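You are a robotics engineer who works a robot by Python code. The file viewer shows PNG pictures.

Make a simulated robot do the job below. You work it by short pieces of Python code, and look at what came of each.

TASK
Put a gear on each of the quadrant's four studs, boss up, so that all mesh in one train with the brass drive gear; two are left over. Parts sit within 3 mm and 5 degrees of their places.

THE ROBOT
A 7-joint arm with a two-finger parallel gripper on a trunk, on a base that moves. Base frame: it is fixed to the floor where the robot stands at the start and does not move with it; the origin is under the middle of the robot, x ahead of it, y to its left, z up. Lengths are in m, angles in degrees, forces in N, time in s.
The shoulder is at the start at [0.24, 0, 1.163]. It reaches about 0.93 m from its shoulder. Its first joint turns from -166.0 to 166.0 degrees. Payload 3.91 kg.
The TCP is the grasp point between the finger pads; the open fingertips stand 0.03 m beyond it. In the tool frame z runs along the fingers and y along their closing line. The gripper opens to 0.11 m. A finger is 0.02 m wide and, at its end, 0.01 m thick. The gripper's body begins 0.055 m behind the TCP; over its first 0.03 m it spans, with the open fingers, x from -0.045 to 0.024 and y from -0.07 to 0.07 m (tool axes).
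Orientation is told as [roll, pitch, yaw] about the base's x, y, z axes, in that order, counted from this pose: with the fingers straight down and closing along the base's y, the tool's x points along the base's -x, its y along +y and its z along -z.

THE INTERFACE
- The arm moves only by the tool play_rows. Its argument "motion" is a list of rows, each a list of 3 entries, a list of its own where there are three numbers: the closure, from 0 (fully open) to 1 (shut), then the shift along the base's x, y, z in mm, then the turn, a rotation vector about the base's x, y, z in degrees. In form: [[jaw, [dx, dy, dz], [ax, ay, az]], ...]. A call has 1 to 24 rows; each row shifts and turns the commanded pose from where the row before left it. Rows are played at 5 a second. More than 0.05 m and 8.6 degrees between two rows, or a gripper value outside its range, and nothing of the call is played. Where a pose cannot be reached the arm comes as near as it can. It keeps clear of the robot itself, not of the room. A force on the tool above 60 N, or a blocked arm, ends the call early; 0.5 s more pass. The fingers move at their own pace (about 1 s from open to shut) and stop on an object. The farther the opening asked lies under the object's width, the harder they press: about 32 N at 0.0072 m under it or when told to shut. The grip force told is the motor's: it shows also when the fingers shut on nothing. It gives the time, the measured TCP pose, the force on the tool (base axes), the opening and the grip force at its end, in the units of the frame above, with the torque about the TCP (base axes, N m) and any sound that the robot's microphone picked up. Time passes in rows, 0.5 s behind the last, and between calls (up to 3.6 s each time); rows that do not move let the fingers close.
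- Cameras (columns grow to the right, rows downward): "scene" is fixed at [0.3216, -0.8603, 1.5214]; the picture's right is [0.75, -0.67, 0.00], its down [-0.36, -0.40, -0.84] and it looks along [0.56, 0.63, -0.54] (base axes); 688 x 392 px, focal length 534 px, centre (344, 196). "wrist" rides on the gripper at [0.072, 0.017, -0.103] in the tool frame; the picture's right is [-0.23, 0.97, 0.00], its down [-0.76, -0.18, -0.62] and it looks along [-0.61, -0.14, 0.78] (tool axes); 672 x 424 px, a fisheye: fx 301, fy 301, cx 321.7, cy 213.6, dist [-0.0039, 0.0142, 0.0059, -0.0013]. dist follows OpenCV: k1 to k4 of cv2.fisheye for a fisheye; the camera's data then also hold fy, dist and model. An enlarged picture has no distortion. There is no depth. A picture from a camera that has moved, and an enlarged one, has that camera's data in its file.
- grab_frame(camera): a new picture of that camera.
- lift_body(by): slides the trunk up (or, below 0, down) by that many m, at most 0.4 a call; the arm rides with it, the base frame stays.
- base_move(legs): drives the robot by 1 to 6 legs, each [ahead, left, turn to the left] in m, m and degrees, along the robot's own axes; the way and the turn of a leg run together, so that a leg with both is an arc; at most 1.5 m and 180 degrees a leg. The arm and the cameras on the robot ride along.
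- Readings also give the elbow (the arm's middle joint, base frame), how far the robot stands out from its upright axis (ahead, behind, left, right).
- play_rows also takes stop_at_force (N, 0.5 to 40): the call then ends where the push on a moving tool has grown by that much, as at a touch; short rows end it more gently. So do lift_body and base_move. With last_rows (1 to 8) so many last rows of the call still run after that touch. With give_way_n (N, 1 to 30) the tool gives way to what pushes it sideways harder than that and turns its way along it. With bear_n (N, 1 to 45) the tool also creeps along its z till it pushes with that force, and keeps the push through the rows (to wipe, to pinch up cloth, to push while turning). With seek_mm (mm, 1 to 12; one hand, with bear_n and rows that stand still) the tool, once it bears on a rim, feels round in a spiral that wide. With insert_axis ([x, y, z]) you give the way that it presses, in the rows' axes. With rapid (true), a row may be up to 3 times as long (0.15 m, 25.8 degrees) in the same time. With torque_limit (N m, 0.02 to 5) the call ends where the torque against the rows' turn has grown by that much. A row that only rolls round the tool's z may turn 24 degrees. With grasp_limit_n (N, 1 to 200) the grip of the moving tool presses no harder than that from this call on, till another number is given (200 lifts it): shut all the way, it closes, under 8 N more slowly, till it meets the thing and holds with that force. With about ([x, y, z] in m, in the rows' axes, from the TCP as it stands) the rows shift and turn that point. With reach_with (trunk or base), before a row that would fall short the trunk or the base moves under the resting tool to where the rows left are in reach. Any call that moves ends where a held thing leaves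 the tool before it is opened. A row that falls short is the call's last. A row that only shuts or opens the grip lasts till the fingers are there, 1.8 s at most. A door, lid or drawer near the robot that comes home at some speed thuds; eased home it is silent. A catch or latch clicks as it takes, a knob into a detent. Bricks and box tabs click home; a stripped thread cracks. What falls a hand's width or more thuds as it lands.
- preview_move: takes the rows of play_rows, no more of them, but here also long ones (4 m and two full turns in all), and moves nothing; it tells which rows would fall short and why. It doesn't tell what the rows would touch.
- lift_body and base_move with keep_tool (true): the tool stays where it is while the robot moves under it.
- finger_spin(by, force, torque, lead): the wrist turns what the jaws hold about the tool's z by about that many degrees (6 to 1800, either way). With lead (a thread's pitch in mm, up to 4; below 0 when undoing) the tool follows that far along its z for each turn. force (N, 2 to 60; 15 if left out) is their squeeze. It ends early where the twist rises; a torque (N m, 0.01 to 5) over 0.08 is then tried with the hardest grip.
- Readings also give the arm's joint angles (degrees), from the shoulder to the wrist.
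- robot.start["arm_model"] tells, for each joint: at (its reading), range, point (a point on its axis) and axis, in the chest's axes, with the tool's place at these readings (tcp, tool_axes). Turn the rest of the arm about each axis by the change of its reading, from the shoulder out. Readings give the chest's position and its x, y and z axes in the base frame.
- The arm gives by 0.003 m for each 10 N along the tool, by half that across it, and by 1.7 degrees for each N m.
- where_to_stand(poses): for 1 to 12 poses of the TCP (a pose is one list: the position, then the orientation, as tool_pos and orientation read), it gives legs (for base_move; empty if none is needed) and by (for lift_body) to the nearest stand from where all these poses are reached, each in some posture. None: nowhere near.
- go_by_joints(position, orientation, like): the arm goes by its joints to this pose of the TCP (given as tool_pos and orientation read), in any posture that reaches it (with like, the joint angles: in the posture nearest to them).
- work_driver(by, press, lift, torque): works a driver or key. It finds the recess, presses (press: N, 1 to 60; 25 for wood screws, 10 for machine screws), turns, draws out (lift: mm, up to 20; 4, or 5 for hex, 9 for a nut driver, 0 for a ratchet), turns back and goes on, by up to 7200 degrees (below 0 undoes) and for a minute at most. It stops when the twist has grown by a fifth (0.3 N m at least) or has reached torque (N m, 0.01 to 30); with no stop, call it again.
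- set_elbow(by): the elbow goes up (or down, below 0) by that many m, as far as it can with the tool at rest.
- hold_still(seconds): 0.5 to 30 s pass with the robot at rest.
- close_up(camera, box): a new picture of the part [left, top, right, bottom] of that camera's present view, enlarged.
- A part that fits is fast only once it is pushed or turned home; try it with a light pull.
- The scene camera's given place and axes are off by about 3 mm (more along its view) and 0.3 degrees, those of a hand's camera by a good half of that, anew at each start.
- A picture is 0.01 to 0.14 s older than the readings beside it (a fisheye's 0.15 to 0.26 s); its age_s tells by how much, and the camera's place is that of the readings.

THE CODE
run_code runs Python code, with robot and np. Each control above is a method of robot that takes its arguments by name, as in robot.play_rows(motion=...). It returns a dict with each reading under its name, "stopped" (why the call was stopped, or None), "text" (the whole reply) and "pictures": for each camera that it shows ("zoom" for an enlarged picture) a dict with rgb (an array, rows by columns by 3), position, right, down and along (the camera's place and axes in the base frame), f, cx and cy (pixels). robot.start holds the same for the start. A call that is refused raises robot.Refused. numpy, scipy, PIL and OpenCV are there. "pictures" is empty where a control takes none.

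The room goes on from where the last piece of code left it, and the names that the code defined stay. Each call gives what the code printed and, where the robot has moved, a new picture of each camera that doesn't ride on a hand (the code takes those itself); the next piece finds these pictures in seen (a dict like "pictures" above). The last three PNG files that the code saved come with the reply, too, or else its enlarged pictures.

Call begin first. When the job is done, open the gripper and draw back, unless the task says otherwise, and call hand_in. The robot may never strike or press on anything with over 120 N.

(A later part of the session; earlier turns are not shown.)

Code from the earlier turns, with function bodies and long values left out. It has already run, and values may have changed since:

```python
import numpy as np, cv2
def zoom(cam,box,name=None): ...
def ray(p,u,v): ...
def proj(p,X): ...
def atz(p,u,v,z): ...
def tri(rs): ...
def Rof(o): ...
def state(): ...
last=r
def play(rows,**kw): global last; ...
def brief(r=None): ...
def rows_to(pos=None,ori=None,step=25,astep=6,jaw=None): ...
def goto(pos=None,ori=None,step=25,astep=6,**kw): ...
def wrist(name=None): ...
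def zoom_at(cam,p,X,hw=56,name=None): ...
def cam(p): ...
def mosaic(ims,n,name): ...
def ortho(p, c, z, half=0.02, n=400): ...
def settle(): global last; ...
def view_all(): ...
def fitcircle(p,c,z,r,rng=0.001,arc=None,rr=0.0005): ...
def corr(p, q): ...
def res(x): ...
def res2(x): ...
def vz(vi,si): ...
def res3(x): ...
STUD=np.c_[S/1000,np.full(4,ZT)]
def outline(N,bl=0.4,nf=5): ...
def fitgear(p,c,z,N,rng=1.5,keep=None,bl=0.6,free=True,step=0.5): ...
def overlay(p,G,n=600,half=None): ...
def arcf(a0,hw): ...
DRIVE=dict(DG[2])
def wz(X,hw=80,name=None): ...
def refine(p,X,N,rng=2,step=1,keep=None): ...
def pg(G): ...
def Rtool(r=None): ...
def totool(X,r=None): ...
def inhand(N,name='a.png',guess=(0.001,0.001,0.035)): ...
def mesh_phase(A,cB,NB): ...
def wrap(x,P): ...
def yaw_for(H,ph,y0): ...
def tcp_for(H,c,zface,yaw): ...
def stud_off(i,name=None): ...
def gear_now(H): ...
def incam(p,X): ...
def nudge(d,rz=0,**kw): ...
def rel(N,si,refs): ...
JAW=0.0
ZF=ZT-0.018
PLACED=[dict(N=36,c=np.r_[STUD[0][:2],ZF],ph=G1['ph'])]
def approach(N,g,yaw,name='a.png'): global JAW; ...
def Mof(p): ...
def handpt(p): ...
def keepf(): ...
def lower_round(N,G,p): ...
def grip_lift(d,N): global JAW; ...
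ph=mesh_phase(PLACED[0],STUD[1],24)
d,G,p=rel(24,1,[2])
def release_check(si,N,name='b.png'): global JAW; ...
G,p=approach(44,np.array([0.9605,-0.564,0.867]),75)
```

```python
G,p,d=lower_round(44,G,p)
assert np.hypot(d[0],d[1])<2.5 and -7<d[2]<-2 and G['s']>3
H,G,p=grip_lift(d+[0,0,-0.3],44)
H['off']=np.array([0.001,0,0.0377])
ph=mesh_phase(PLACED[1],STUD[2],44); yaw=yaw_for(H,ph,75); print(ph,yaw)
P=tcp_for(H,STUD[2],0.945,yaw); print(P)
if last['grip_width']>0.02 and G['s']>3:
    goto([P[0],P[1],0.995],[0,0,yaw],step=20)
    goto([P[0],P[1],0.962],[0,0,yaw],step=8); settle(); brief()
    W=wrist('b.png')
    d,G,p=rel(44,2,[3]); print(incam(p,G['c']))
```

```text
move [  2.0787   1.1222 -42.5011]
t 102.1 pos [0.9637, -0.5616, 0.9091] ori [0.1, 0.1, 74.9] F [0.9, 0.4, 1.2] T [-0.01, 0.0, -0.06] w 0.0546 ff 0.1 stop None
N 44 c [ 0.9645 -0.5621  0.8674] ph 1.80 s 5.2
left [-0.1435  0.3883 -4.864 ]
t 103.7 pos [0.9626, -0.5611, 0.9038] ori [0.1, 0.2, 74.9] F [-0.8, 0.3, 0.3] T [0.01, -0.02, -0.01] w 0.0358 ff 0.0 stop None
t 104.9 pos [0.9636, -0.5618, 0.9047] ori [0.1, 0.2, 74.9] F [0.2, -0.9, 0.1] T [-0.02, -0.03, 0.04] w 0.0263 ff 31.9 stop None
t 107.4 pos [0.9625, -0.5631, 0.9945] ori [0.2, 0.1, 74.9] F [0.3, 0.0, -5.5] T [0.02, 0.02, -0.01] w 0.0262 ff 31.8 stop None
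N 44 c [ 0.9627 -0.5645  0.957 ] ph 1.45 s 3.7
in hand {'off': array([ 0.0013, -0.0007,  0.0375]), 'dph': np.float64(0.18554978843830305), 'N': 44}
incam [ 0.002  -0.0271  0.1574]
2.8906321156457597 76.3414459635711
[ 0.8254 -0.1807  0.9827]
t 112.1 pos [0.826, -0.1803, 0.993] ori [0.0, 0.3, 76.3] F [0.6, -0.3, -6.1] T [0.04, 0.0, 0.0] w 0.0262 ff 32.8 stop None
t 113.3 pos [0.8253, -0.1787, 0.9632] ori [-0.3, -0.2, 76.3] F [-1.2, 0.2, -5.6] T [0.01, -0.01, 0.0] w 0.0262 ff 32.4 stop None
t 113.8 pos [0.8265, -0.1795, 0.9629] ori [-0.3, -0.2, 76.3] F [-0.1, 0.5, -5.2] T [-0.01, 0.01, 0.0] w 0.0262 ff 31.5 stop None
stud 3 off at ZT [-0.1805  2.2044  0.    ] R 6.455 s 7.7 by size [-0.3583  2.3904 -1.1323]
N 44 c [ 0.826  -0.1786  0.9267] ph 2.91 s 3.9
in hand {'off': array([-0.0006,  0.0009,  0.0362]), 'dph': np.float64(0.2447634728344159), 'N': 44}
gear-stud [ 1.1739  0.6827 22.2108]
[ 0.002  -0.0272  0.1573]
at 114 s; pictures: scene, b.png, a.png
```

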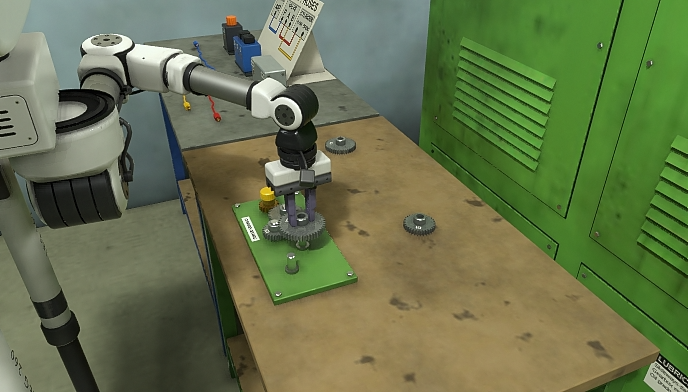

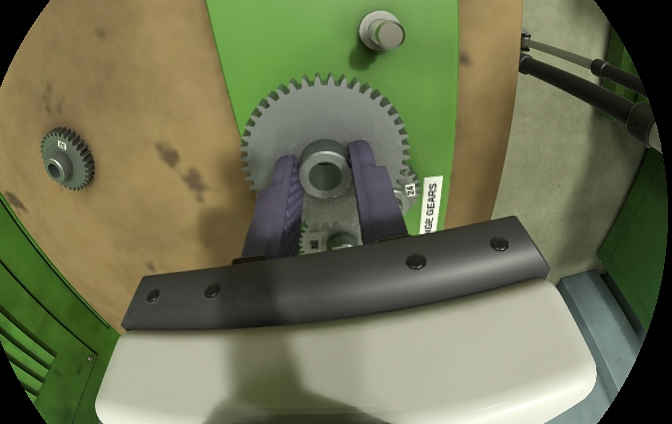

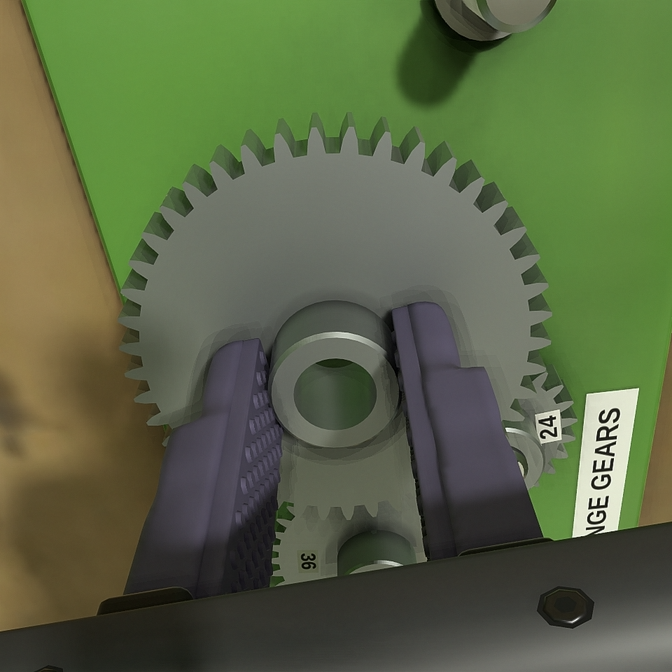

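```python
nudge([-d[0]*0.8,-d[1]*0.8,-6.5],0)
d,G,p=rel(44,2,[3])
if np.hypot(d[0],d[1])<1.0:
    r=play([[JAW,[-d[0]*0.5,-d[1]*0.5,-1],[0,0,0]]]+[[JAW,[0,0,-2],[0,0,0]]]*7,stop_at_force=7); brief(); settle(); brief()
    d,G,p=rel(44,2,[3])
zoom('scene',[240,200,340,257],'c.png');
```

```text
t 115.0 pos [0.825, -0.1813, 0.956] ori [-0.3, -0.2, 76.3] F [0.2, 0.8, -5.6] T [-0.02, 0.03, 0.01] w 0.0262 ff 31.7 stop None
stud 3 off at ZT [0.1258 0.8373 0.    ] R 6.471 s 7.4 by size [ 0.0186  0.9575 -0.6934]
N 44 c [ 0.8248 -0.1807  0.9206] ph 2.87 s 4.5
in hand {'off': array([-0.0004,  0.0005,  0.0354]), 'dph': np.float64(0.2103801851242597), 'N': 44}
gear-stud [-0.4141 -0.0268 15.7818]
t 117.0 pos [0.8246, -0.1801, 0.9431] ori [-0.6, 0.1, 76.4] F [2.0, -2.8, -3.9] T [-0.07, -0.07, 0.0] w 0.0262 ff 31.8 stop None
t 117.5 pos [0.8246, -0.1801, 0.9431] ori [-0.6, 0.1, 76.4] F [2.0, -2.8, -5.3] T [-0.12, -0.09, -0.01] w 0.0262 ff 31.8 stop None
stud 3 off at ZT [-0.0684  1.343   0.    ] R 6.492 s 7.7 by size [-0.0996  1.377  -0.183 ]
N 44 c [ 0.825  -0.1799  0.9055] ph 2.49 s 5.4
in hand {'off': array([-0.0004,  0.0001,  0.0376]), 'dph': np.float64(7.907279057400661), 'N': 44}
gear-stud [-0.065   0.4018  0.3557]
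at 118 s; pictures: scene, a.png, c.png
```

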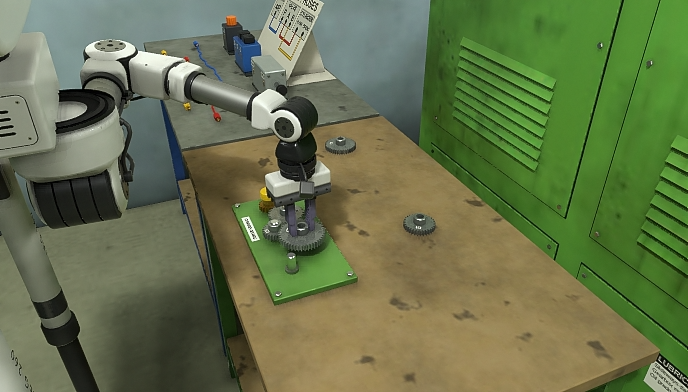

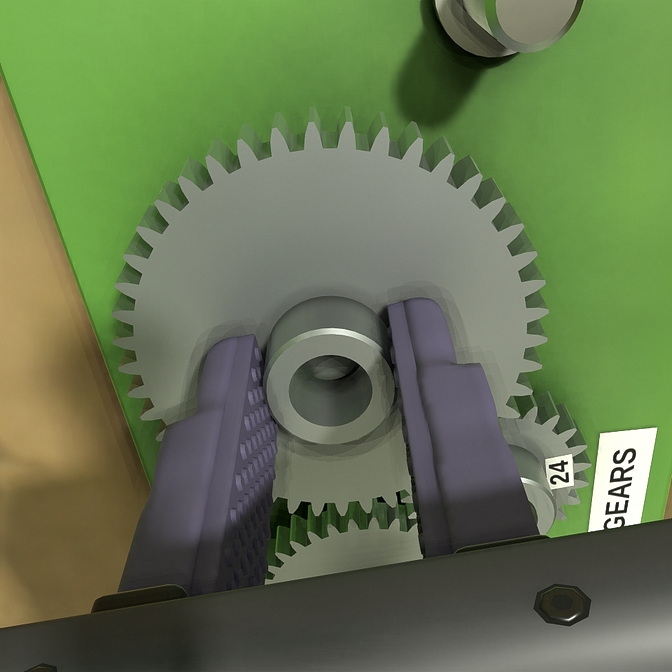

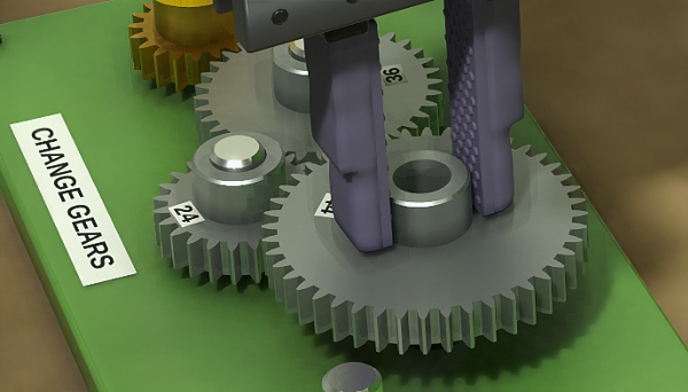

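```python
r=play([[JAW,[0.35,-0.5,-1],[0,0,0.35]]]+[[JAW,[0,0,-2],[0,0,0]]]*7+[[JAW,[0,0,-1],[0,0,0]]]*8,stop_at_force=8); brief(); settle(); brief()
d,G,p=rel(44,2,[3])
zoom('scene',[240,200,340,257],'c.png');
```

```text
t 121.3 pos [0.8245, -0.1802, 0.9232] ori [-0.4, 0.0, 76.8] F [-0.2, 0.0, -5.3] T [-0.01, -0.01, 0.02] w 0.0261 ff 32.1 stop stopped in row 16: the force on the tool changed by as much as was asked; the commanded pose now lies on the row's line, as far along as the tool got
t 121.8 pos [0.8246, -0.1803, 0.9232] ori [-0.4, 0.0, 76.8] F [0.1, 0.6, -5.7] T [0.0, 0.02, -0.01] w 0.026 ff 32.1 stop None
stud 3 off at ZT [ 0.7551 -0.3437  0.    ] R 6.382 s 7.1 by size [ 0.303   0.1497 -2.2199]
N 44 c [ 0.8255 -0.1817  0.8855] ph 1.35 s 5.7
in hand {'off': array([ 0.0011, -0.0009,  0.0377]), 'dph': np.float64(6.368309666492568), 'N': 44}
gear-stud [ -0.1047  -0.0534 -18.2153]
at 122 s; pictures: scene, a.png, c.png
```

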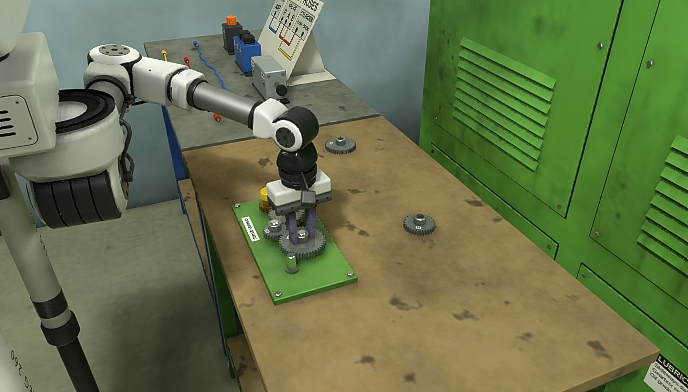

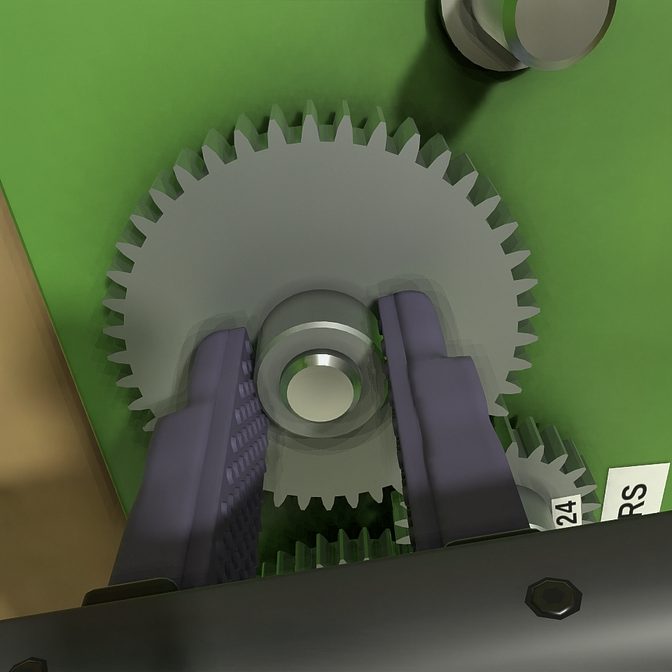

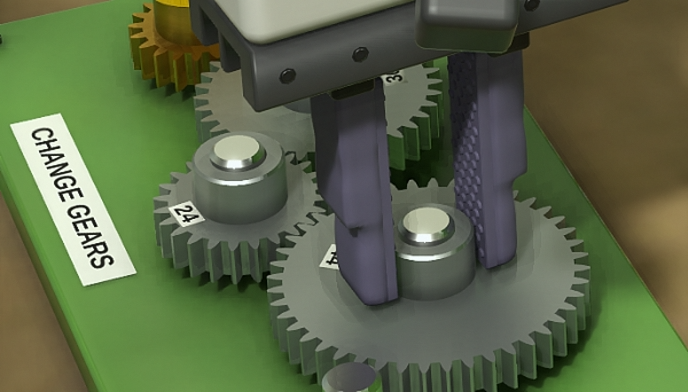

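```python
release_check(2,44)
g=np.array([1.017,0.107,0.867])
dp=(np.array([g[0],g[1],0.9])-last['tool_pos'])*1000
pv=robot.preview_move(motion=[[0,[dp[0],dp[1],0],[0,0,0]],[0,[0,0,dp[2]],[0,0,0]]])['text'];print(pv)
if 'every row' in pv:
    G,p=approach(28,g,75); print(last['joint angles'],last['elbow'])
```

```text
t 122.5 pos [0.8246, -0.1803, 0.9233] ori [-0.4, 0.0, 76.8] F [0.0, -0.3, -0.3] T [-0.02, -0.02, -0.01] w 0.0419 ff 0.1 stop None
t 124.0 pos [0.8244, -0.1804, 0.9933] ori [-0.4, 0.0, 76.8] F [-0.1, -1.0, 0.1] T [-0.02, 0.0, 0.0] w 0.0419 ff 0.2 stop None
t 124.9 pos [0.8416, -0.1388, 0.9955] ori [0.2, 0.0, 75.2] F [0.0, -0.2, 1.2] T [0.0, -0.02, 0.04] w 0.11 ff 0.0 stop None
N 44 c [ 0.8261 -0.1814  0.886 ] ph 1.44 s 6.6
N 24 c [ 0.8075 -0.1159  0.886 ] ph 3.62 s 5.3
every row is in reach
t 127.7 pos [1.0144, 0.1061, 0.9918] ori [0.2, 0.3, 75.3] F [-0.6, 0.3, 0.3] T [0.03, -0.03, -0.02] w 0.0556 ff 0.0 stop None
t 128.8 pos [1.0186, 0.1039, 0.9461] ori [-0.1, -0.3, 74.6] F [0.5, 0.1, 1.0] T [-0.03, 0.03, -0.03] w 0.0556 ff 0.1 stop None
bore [1.0136 0.1043 0.8827] 0.00823212824976029 8.029376449934544
N 28 c [1.0137 0.1046 0.867 ] ph 2.06 s 6.4
[-83.3, 92.7, 95.2, 73.9, 86.1, 85.7, 95.9] [0.6586, 0.1271, 1.1761]
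at 129 s; pictures: scene, b.png, a.png
```

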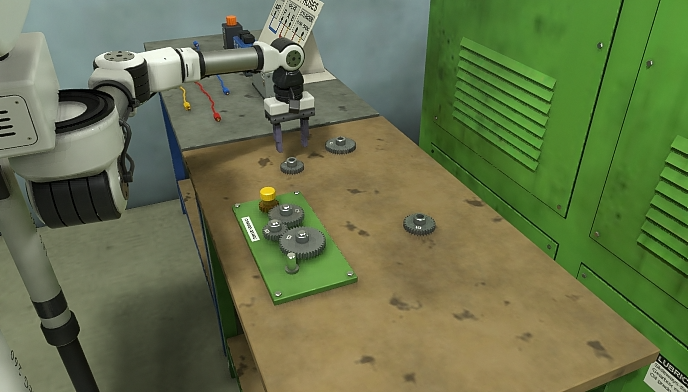

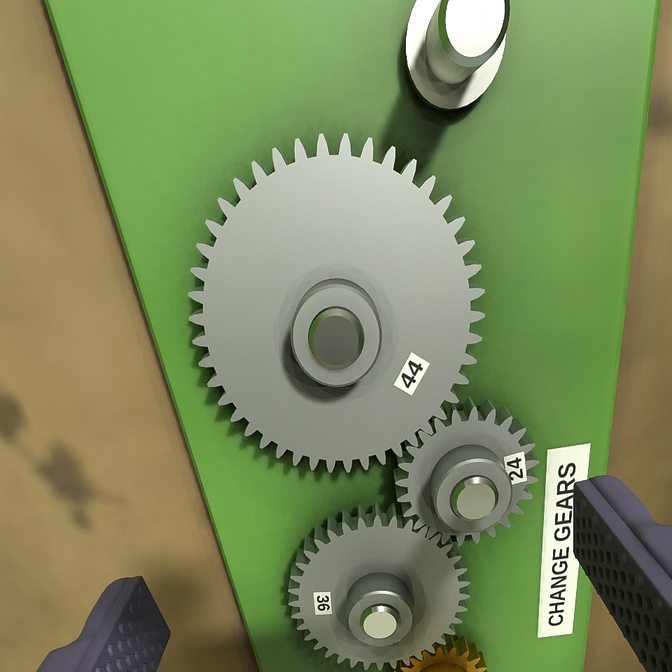

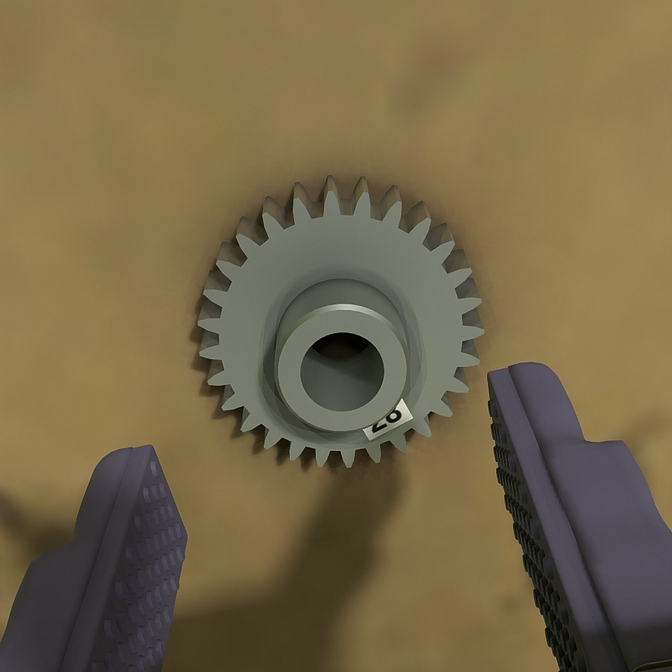

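```python
G,p,d=lower_round(28,G,p)
assert np.hypot(d[0],d[1])<2.5 and -7<d[2]<-2 and G['s']>3
H,G,p=grip_lift(d+[0,0,-0.3],28)
H['off']=np.array([0.001,0,0.0377])
ph=mesh_phase(PLACED[2],STUD[3],28); yaw=yaw_for(H,ph,122); print(ph,yaw)
P=tcp_for(H,STUD[3],0.945,yaw); print(P)
dp=(np.array([P[0],P[1],0.92])-last['tool_pos'])*1000
pv=robot.preview_move(motion=[[1,[dp[0],dp[1],0],[0,0,yaw-last['orientation'][2]]],[1,[0,0,dp[2]],[0,0,0]]])['text'];print(pv)
if last['grip_width']>0.02 and G['s']>3 and 'every row' in pv:
    goto([P[0],P[1],1.0],[0,0,yaw],step=20)
    goto([P[0],P[1],0.963],[0,0,yaw],step=8); settle(); brief(); print(last['joint angles'])
    W=wrist('b.png')
    d,G,p=rel(28,3,[2]); print(incam(p,G['c']))
```

```text
move [ -3.4549   0.3869 -43.5306]
t 131.9 pos [1.0149, 0.1048, 0.9085] ori [-0.2, -0.3, 74.6] F [0.1, 0.4, 0.4] T [0.0, -0.02, 0.01] w 0.0556 ff 0.0 stop None
N 28 c [1.0153 0.1044 0.8665] ph 2.14 s 6.5
left [ 0.0577  0.5569 -4.8011]
t 133.3 pos [1.0145, 0.107, 0.9032] ori [-0.2, -0.3, 74.6] F [-0.2, 0.3, 0.4] T [0.02, 0.01, -0.02] w 0.0355 ff 0.0 stop None
t 134.5 pos [1.0145, 0.1069, 0.9032] ori [-0.1, -0.4, 74.6] F [0.3, -0.6, -0.6] T [0.0, 0.05, 0.04] w 0.0258 ff 31.8 stop None
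t 137.2 pos [1.0148, 0.1074, 0.9989] ori [-0.2, -0.3, 74.6] F [-0.2, 0.3, -3.2] T [0.01, 0.0, -0.04] w 0.0258 ff 32.4 stop None
N 28 c [1.0135 0.1043 0.9605] ph 1.89 s 5.1
in hand {'off': array([0.0035, 0.0005, 0.0384]), 'dph': np.float64(4.4366437041038935), 'N': 28}
incam [ 0.0015 -0.0285  0.1561]
7.188822151934971 118.46646416211681
[ 0.7666 -0.2232  0.9827]
every row is in reach
t 141.9 pos [0.7668, -0.2239, 0.9986] ori [0.2, -0.3, 118.6] F [-0.3, -0.1, -2.6] T [-0.02, -0.01, -0.02] w 0.0258 ff 32.2 stop None
t 143.2 pos [0.7695, -0.2248, 0.9618] ori [0.0, 0.2, 118.6] F [-0.2, 0.0, -2.2] T [0.03, 0.01, -0.02] w 0.0258 ff 32.5 stop None
t 143.7 pos [0.7696, -0.2249, 0.9621] ori [-0.1, 0.2, 118.6] F [0.3, 0.3, -2.7] T [-0.01, 0.03, -0.01] w 0.0258 ff 31.9 stop None
[-81.7, 100.2, 93.3, 142.0, 86.4, 79.7, -17.4]
stud 2 off at ZT [-1.3569  0.3022  0.    ] R 6.495 s 11.6 by size [-1.3279  0.3983 -0.1329]
N 28 c [ 0.7679 -0.2265  0.9263] ph 7.28 s 6.2
in hand {'off': array([0.0005, 0.0023, 0.0358]), 'dph': np.float64(4.391201955019721), 'N': 28}
gear-stud [ 2.1272 -2.778  21.0715]
[ 0.0015 -0.0285  0.1559]
at 144 s; pictures: scene, b.png, a.png
```

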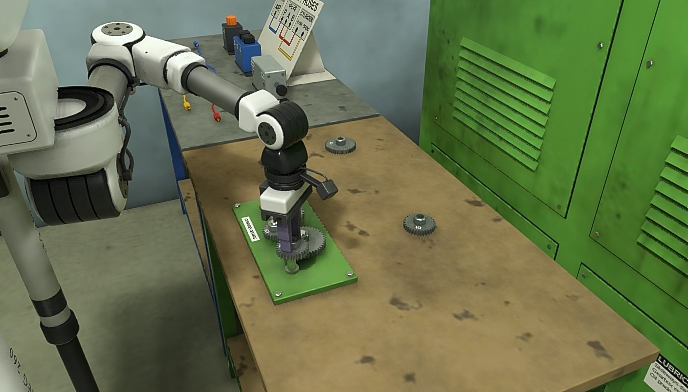

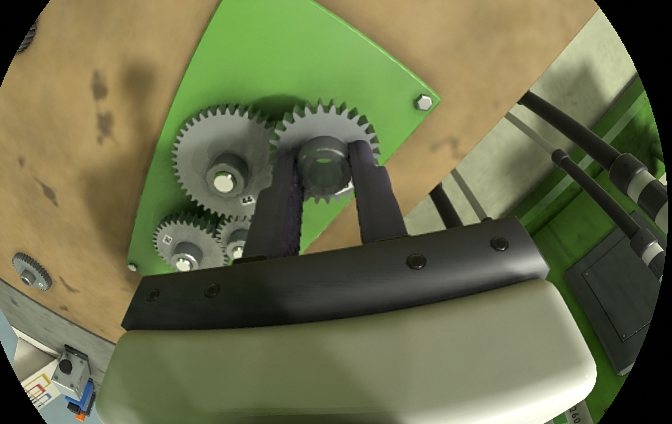

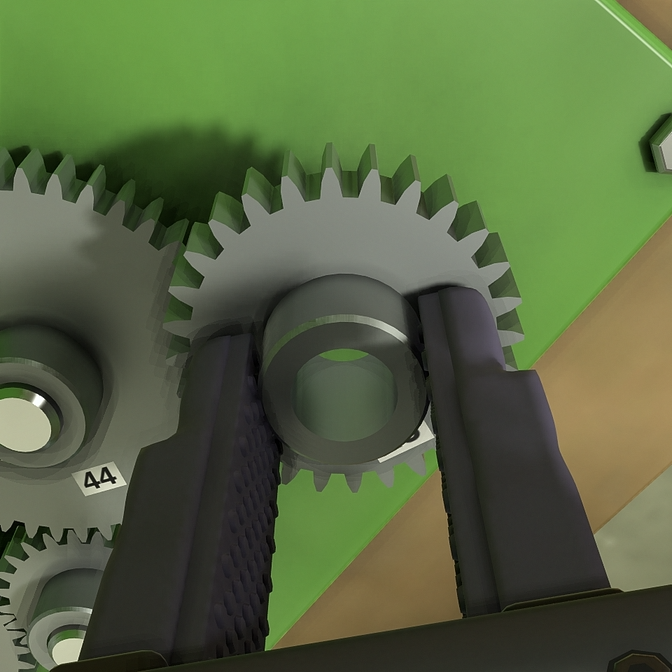

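```python
nudge([-d[0]*0.9,-d[1]*0.9,-5],0)
d,G,p=rel(28,3,[2])
p4,W=wz(PLACED[2]['c'],90); G4=refine(p4,PLACED[2]['c'],44,keep=arcf(10,110)); pg(G4)
e4=G4['c']-PLACED[2]['c']; d4=(G['c']-STUD[3]-e4)*1000; print('via 44',d4)
A=dict(PLACED[2]);A['ph']=G4['ph']; print('phase wanted',mesh_phase(A,STUD[3],28),G['ph'])
zoom('scene',[240,215,340,272],'c.png');
```

```text
t 144.8 pos [0.7647, -0.22, 0.9572] ori [-0.1, 0.2, 118.6] F [-0.5, 0.5, -1.9] T [0.0, -0.01, 0.03] w 0.0258 ff 32.3 stop None
stud 2 off at ZT [0.9972 0.9502 0.    ] R 6.444 s 12.0 by size [ 1.3228  1.9366 -1.3516]
N 28 c [ 0.7682 -0.2225  0.9202] ph 7.26 s 6.2
in hand {'off': array([ 0.0038, -0.0018,  0.037 ]), 'dph': np.float64(4.375487785942834), 'N': 28}
gear-stud [-0.1335 -0.0853 15.8078]
N 44 c [ 0.8265 -0.1799  0.886 ] ph 1.50 s 7.0
via 44 [-0.2609 -0.1818 16.1991]
phase wanted 7.0987550301868225 7.261202071657104
at 145 s; pictures: scene, a.png, c.png
```

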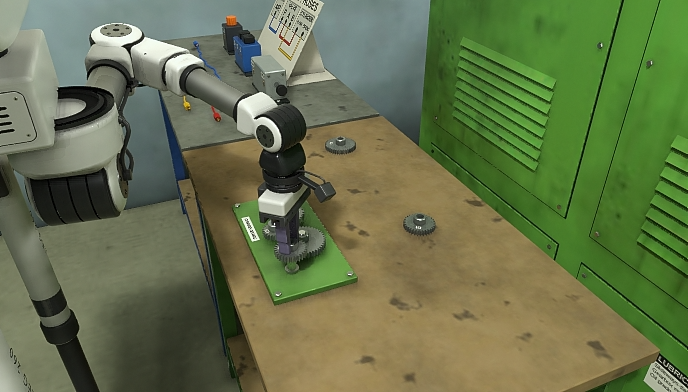

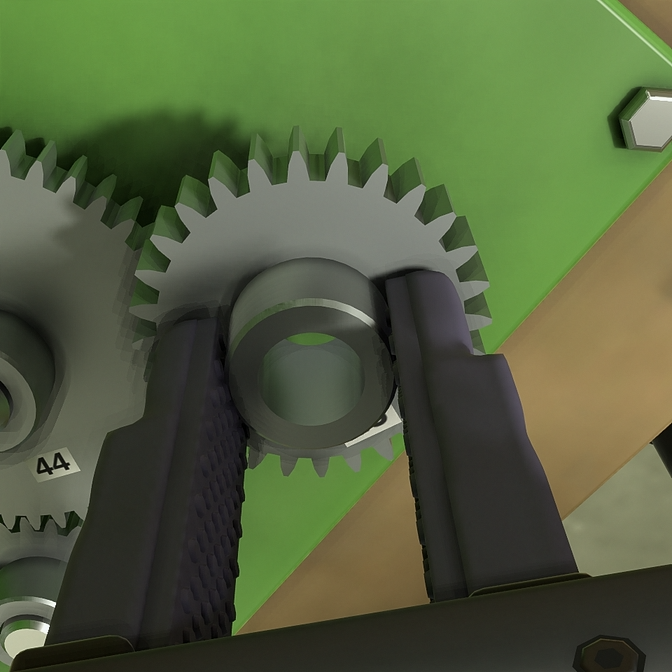

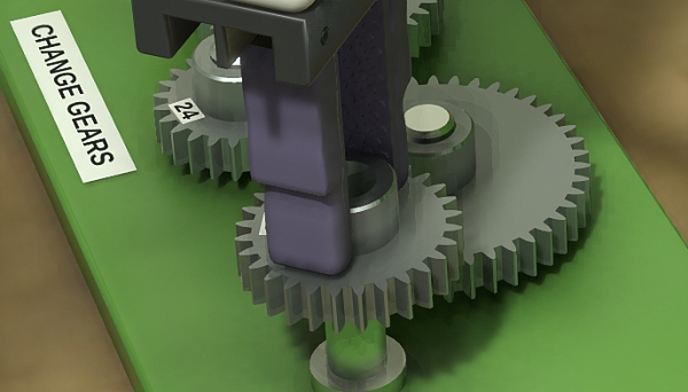

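```python
r=play([[JAW,[0.1,0.1,-1],[0,0,0]]]+[[JAW,[0,0,-2],[0,0,0]]]*7,stop_at_force=7); brief(); settle(); brief()
d,G,p=rel(28,3,[2])
if not r['stopped'] and d[2]<3 and abs(wrap(G['ph']-7.1,360/28))<0.7:
    f=np.array(last['ft_force'][:2]); f=f*0.15 if np.linalg.norm(f)>1.5 else f*0
    r=play([[JAW,[f[0],f[1],-1],[0,0,0]]]+[[JAW,[0,0,-2],[0,0,0]]]*7+[[JAW,[0,0,-1],[0,0,0]]]*8,stop_at_force=7); brief(); settle(); brief()
    d,G,p=rel(28,3,[2])
zoom('scene',[240,215,340,272],'c.png');
```

```text
t 146.8 pos [0.7663, -0.2217, 0.9421] ori [-0.1, 0.2, 118.6] F [0.7, 0.1, -2.8] T [0.01, 0.02, -0.02] w 0.0257 ff 31.9 stop None
t 147.3 pos [0.7664, -0.2218, 0.9423] ori [-0.1, 0.2, 118.6] F [-0.9, -0.2, -2.7] T [-0.01, 0.0, 0.01] w 0.0257 ff 32.1 stop None
stud 2 off at ZT [-1.4063  0.246   0.    ] R 6.454 s 12.0 by size [-1.1435  1.0465 -0.9944]
N 28 c [ 0.7658 -0.2234  0.9057] ph 7.13 s 6.4
in hand {'off': array([0.001 , 0.0014, 0.0366]), 'dph': np.float64(4.241540753559246), 'N': 28}
gear-stud [-0.0432 -0.1502  1.1279]
t 151.0 pos [0.7655, -0.2193, 0.9238] ori [-0.1, 0.2, 118.6] F [0.0, 0.5, -2.4] T [0.0, -0.01, 0.03] w 0.0257 ff 31.8 stop stopped in row 16: the force on the tool changed by as much as was asked; the commanded pose now lies on the row's line, as far along as the tool got
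t 151.5 pos [0.7656, -0.2196, 0.9236] ori [-0.1, 0.2, 118.6] F [-0.4, -0.1, -0.4] T [0.06, 0.06, 0.03] w 0.0257 ff 32.3 stop None
stud 2 off at ZT [-0.1876  0.023   0.    ] R 6.474 s 12.4 by size [-0.0354  0.4831 -0.4921]
N 28 c [ 0.7666 -0.2236  0.887 ] ph 6.98 s 6.8
in hand {'off': array([0.0039, 0.0011, 0.0366]), 'dph': np.float64(4.096961050524154), 'N': 28}
gear-stud [ -0.3926   0.1049 -17.9204]
at 151 s; pictures: scene, a.png, c.png
```

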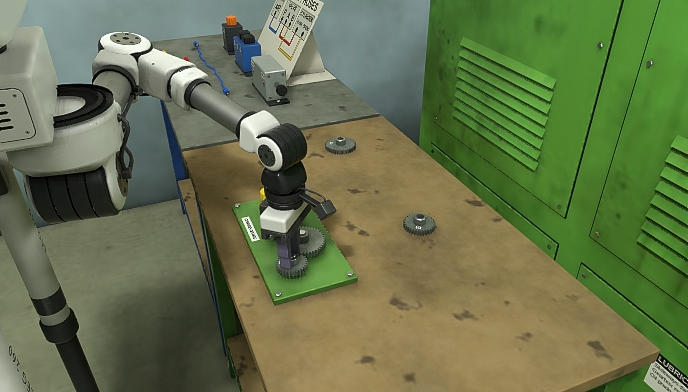

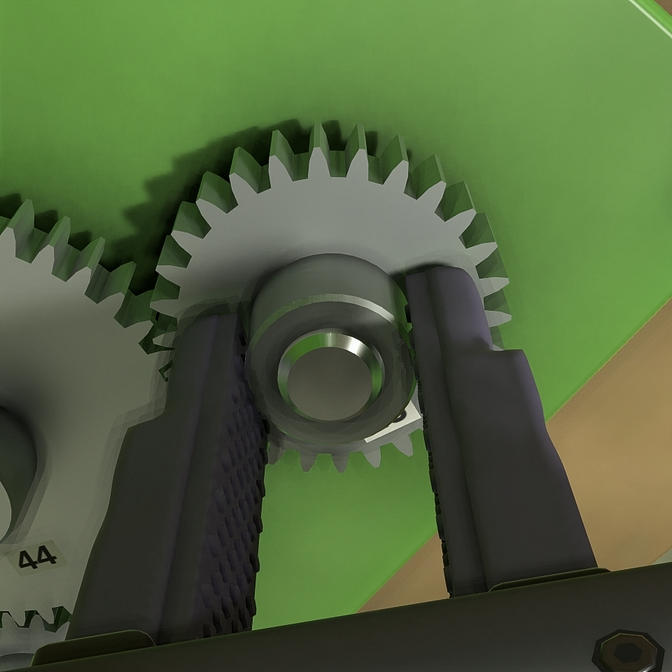

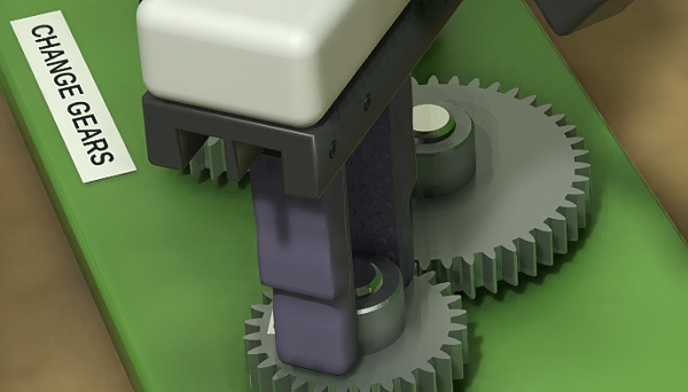

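```python
JAW=0.62
play([[JAW,[0,0,0],[0,0,0]]]*2); brief()
play([[JAW,[0,0,8],[0,0,0]]]*2+[[JAW,[0,0,18],[0,0,0]]]*4); brief()
JAW=0.0
goto([0.85,-0.16,1.04],[0,0,-10]); settle(); print(last['joint angles'])
allG=[DRIVE]+PLACED[:3]+[dict(N=28,c=np.r_[STUD[3][:2],ZF])]
out=[]
for A in allG:
    p,W=wz(A['c'],40+A['N']); d=p['position'][:2]-A['c'][:2]
    G=refine(p,A['c'],A['N'],keep=arcf(np.degrees(np.arctan2(d[1],d[0])),85) if A['N']==20 else None); pg(G); out.append(G)
for A,B in zip(out,out[1:]):
    print(A['N'],B['N'],'dist %.2f'%(1000*np.linalg.norm((A['c']-B['c'])[:2])),'dz %.2f'%(1000*(B['c'][2]-A['c'][2])),'phase err mm %.2f'%(np.radians(wrap(B['ph']-mesh_phase(A,B['c'],B['N']),360/B['N']))*B['N']))
wz([0.81,-0.135,ZF],190,'a.png')
zoom('scene',[215,175,385,305],'b.png');
```

```text
t 152.6 pos [0.7658, -0.2196, 0.9236] ori [-0.1, 0.2, 118.6] F [-0.1, 0.2, -0.1] T [0.01, 0.04, -0.01] w 0.0418 ff 0.1 stop None
t 154.2 pos [0.7657, -0.2205, 1.0118] ori [-0.1, 0.2, 118.6] F [0.1, -0.7, -0.2] T [-0.01, 0.05, 0.0] w 0.0418 ff 0.0 stop None
t 159.1 pos [0.8479, -0.1591, 1.0408] ori [0.1, -0.1, -10.5] F [0.3, 0.4, -0.3] T [0.0, -0.01, 0.0] w 0.11 ff 0.1 stop None
[-85.6, 93.1, 77.9, 126.3, 80.4, 97.9, 129.6]
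N 20 c [ 0.8532 -0.0296  0.8865] ph 17.25 s 5.7
N 36 c [ 0.859  -0.0852  0.8866] ph 4.98 s 6.9
N 24 c [ 0.8082 -0.1164  0.8872] ph 3.49 s 9.3
N 44 c [ 0.8266 -0.1818  0.8868] ph 1.34 s 8.0
N 28 c [ 0.7686 -0.2243  0.8868] ph 6.92 s 11.5
20 36 dist 55.93 dz 0.08 phase err mm 0.20
36 24 dist 59.58 dz 0.55 phase err mm -0.14
24 44 dist 67.93 dz -0.31 phase err mm -0.49
44 28 dist 71.91 dz -0.04 phase err mm -0.30
at 160 s; pictures: scene, a.png, b.png
```

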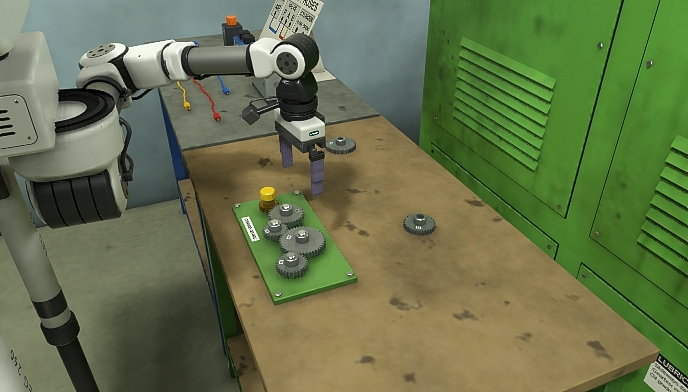

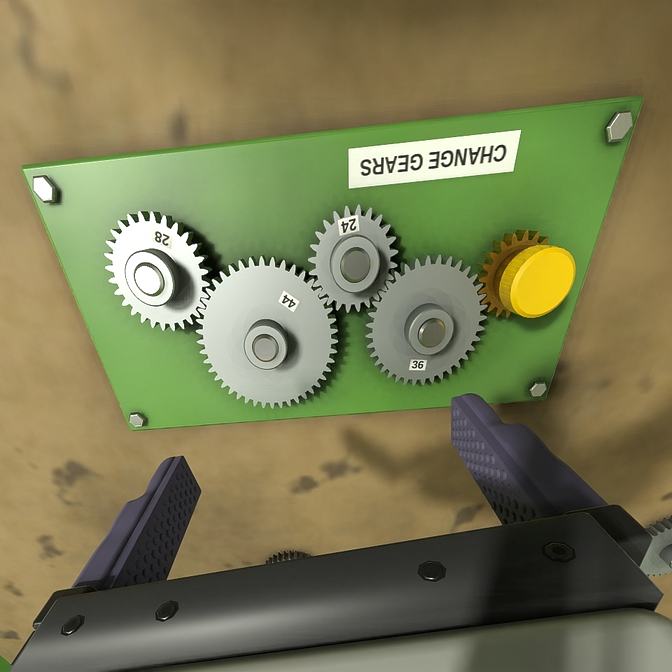

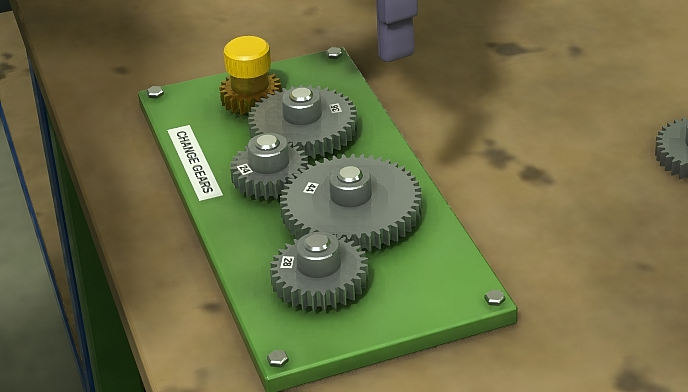

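```python
goto([0.82,-0.28,1.16],[0,0,-10],step=25); robot.hold_still(seconds=1.5)
zoom('scene',[215,120,455,300],'a.png');
```

```text
t 161.5 pos [0.8192, -0.28, 1.1577] ori [0.0, 0.2, -9.7] F [0.2, -0.2, -0.4] T [0.01, -0.02, 0.05] w 0.11 ff 0.1 stop None
at 163 s; pictures: scene, a.png
```

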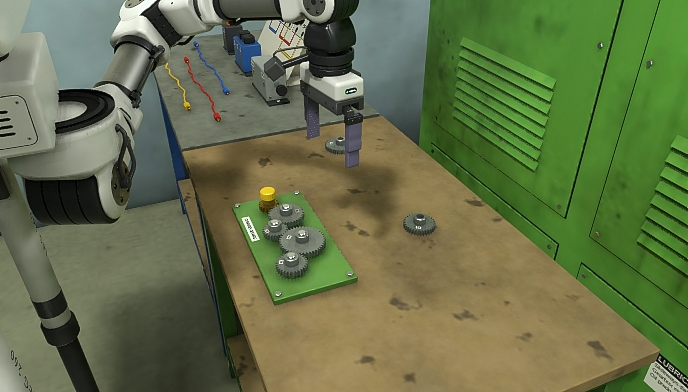

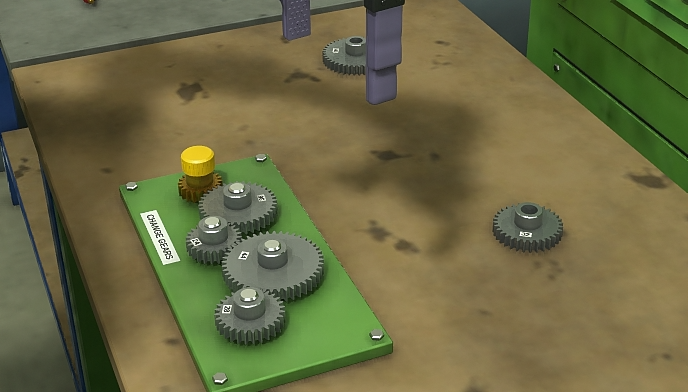

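Request:
hand_in()

```text
Handed in.
```

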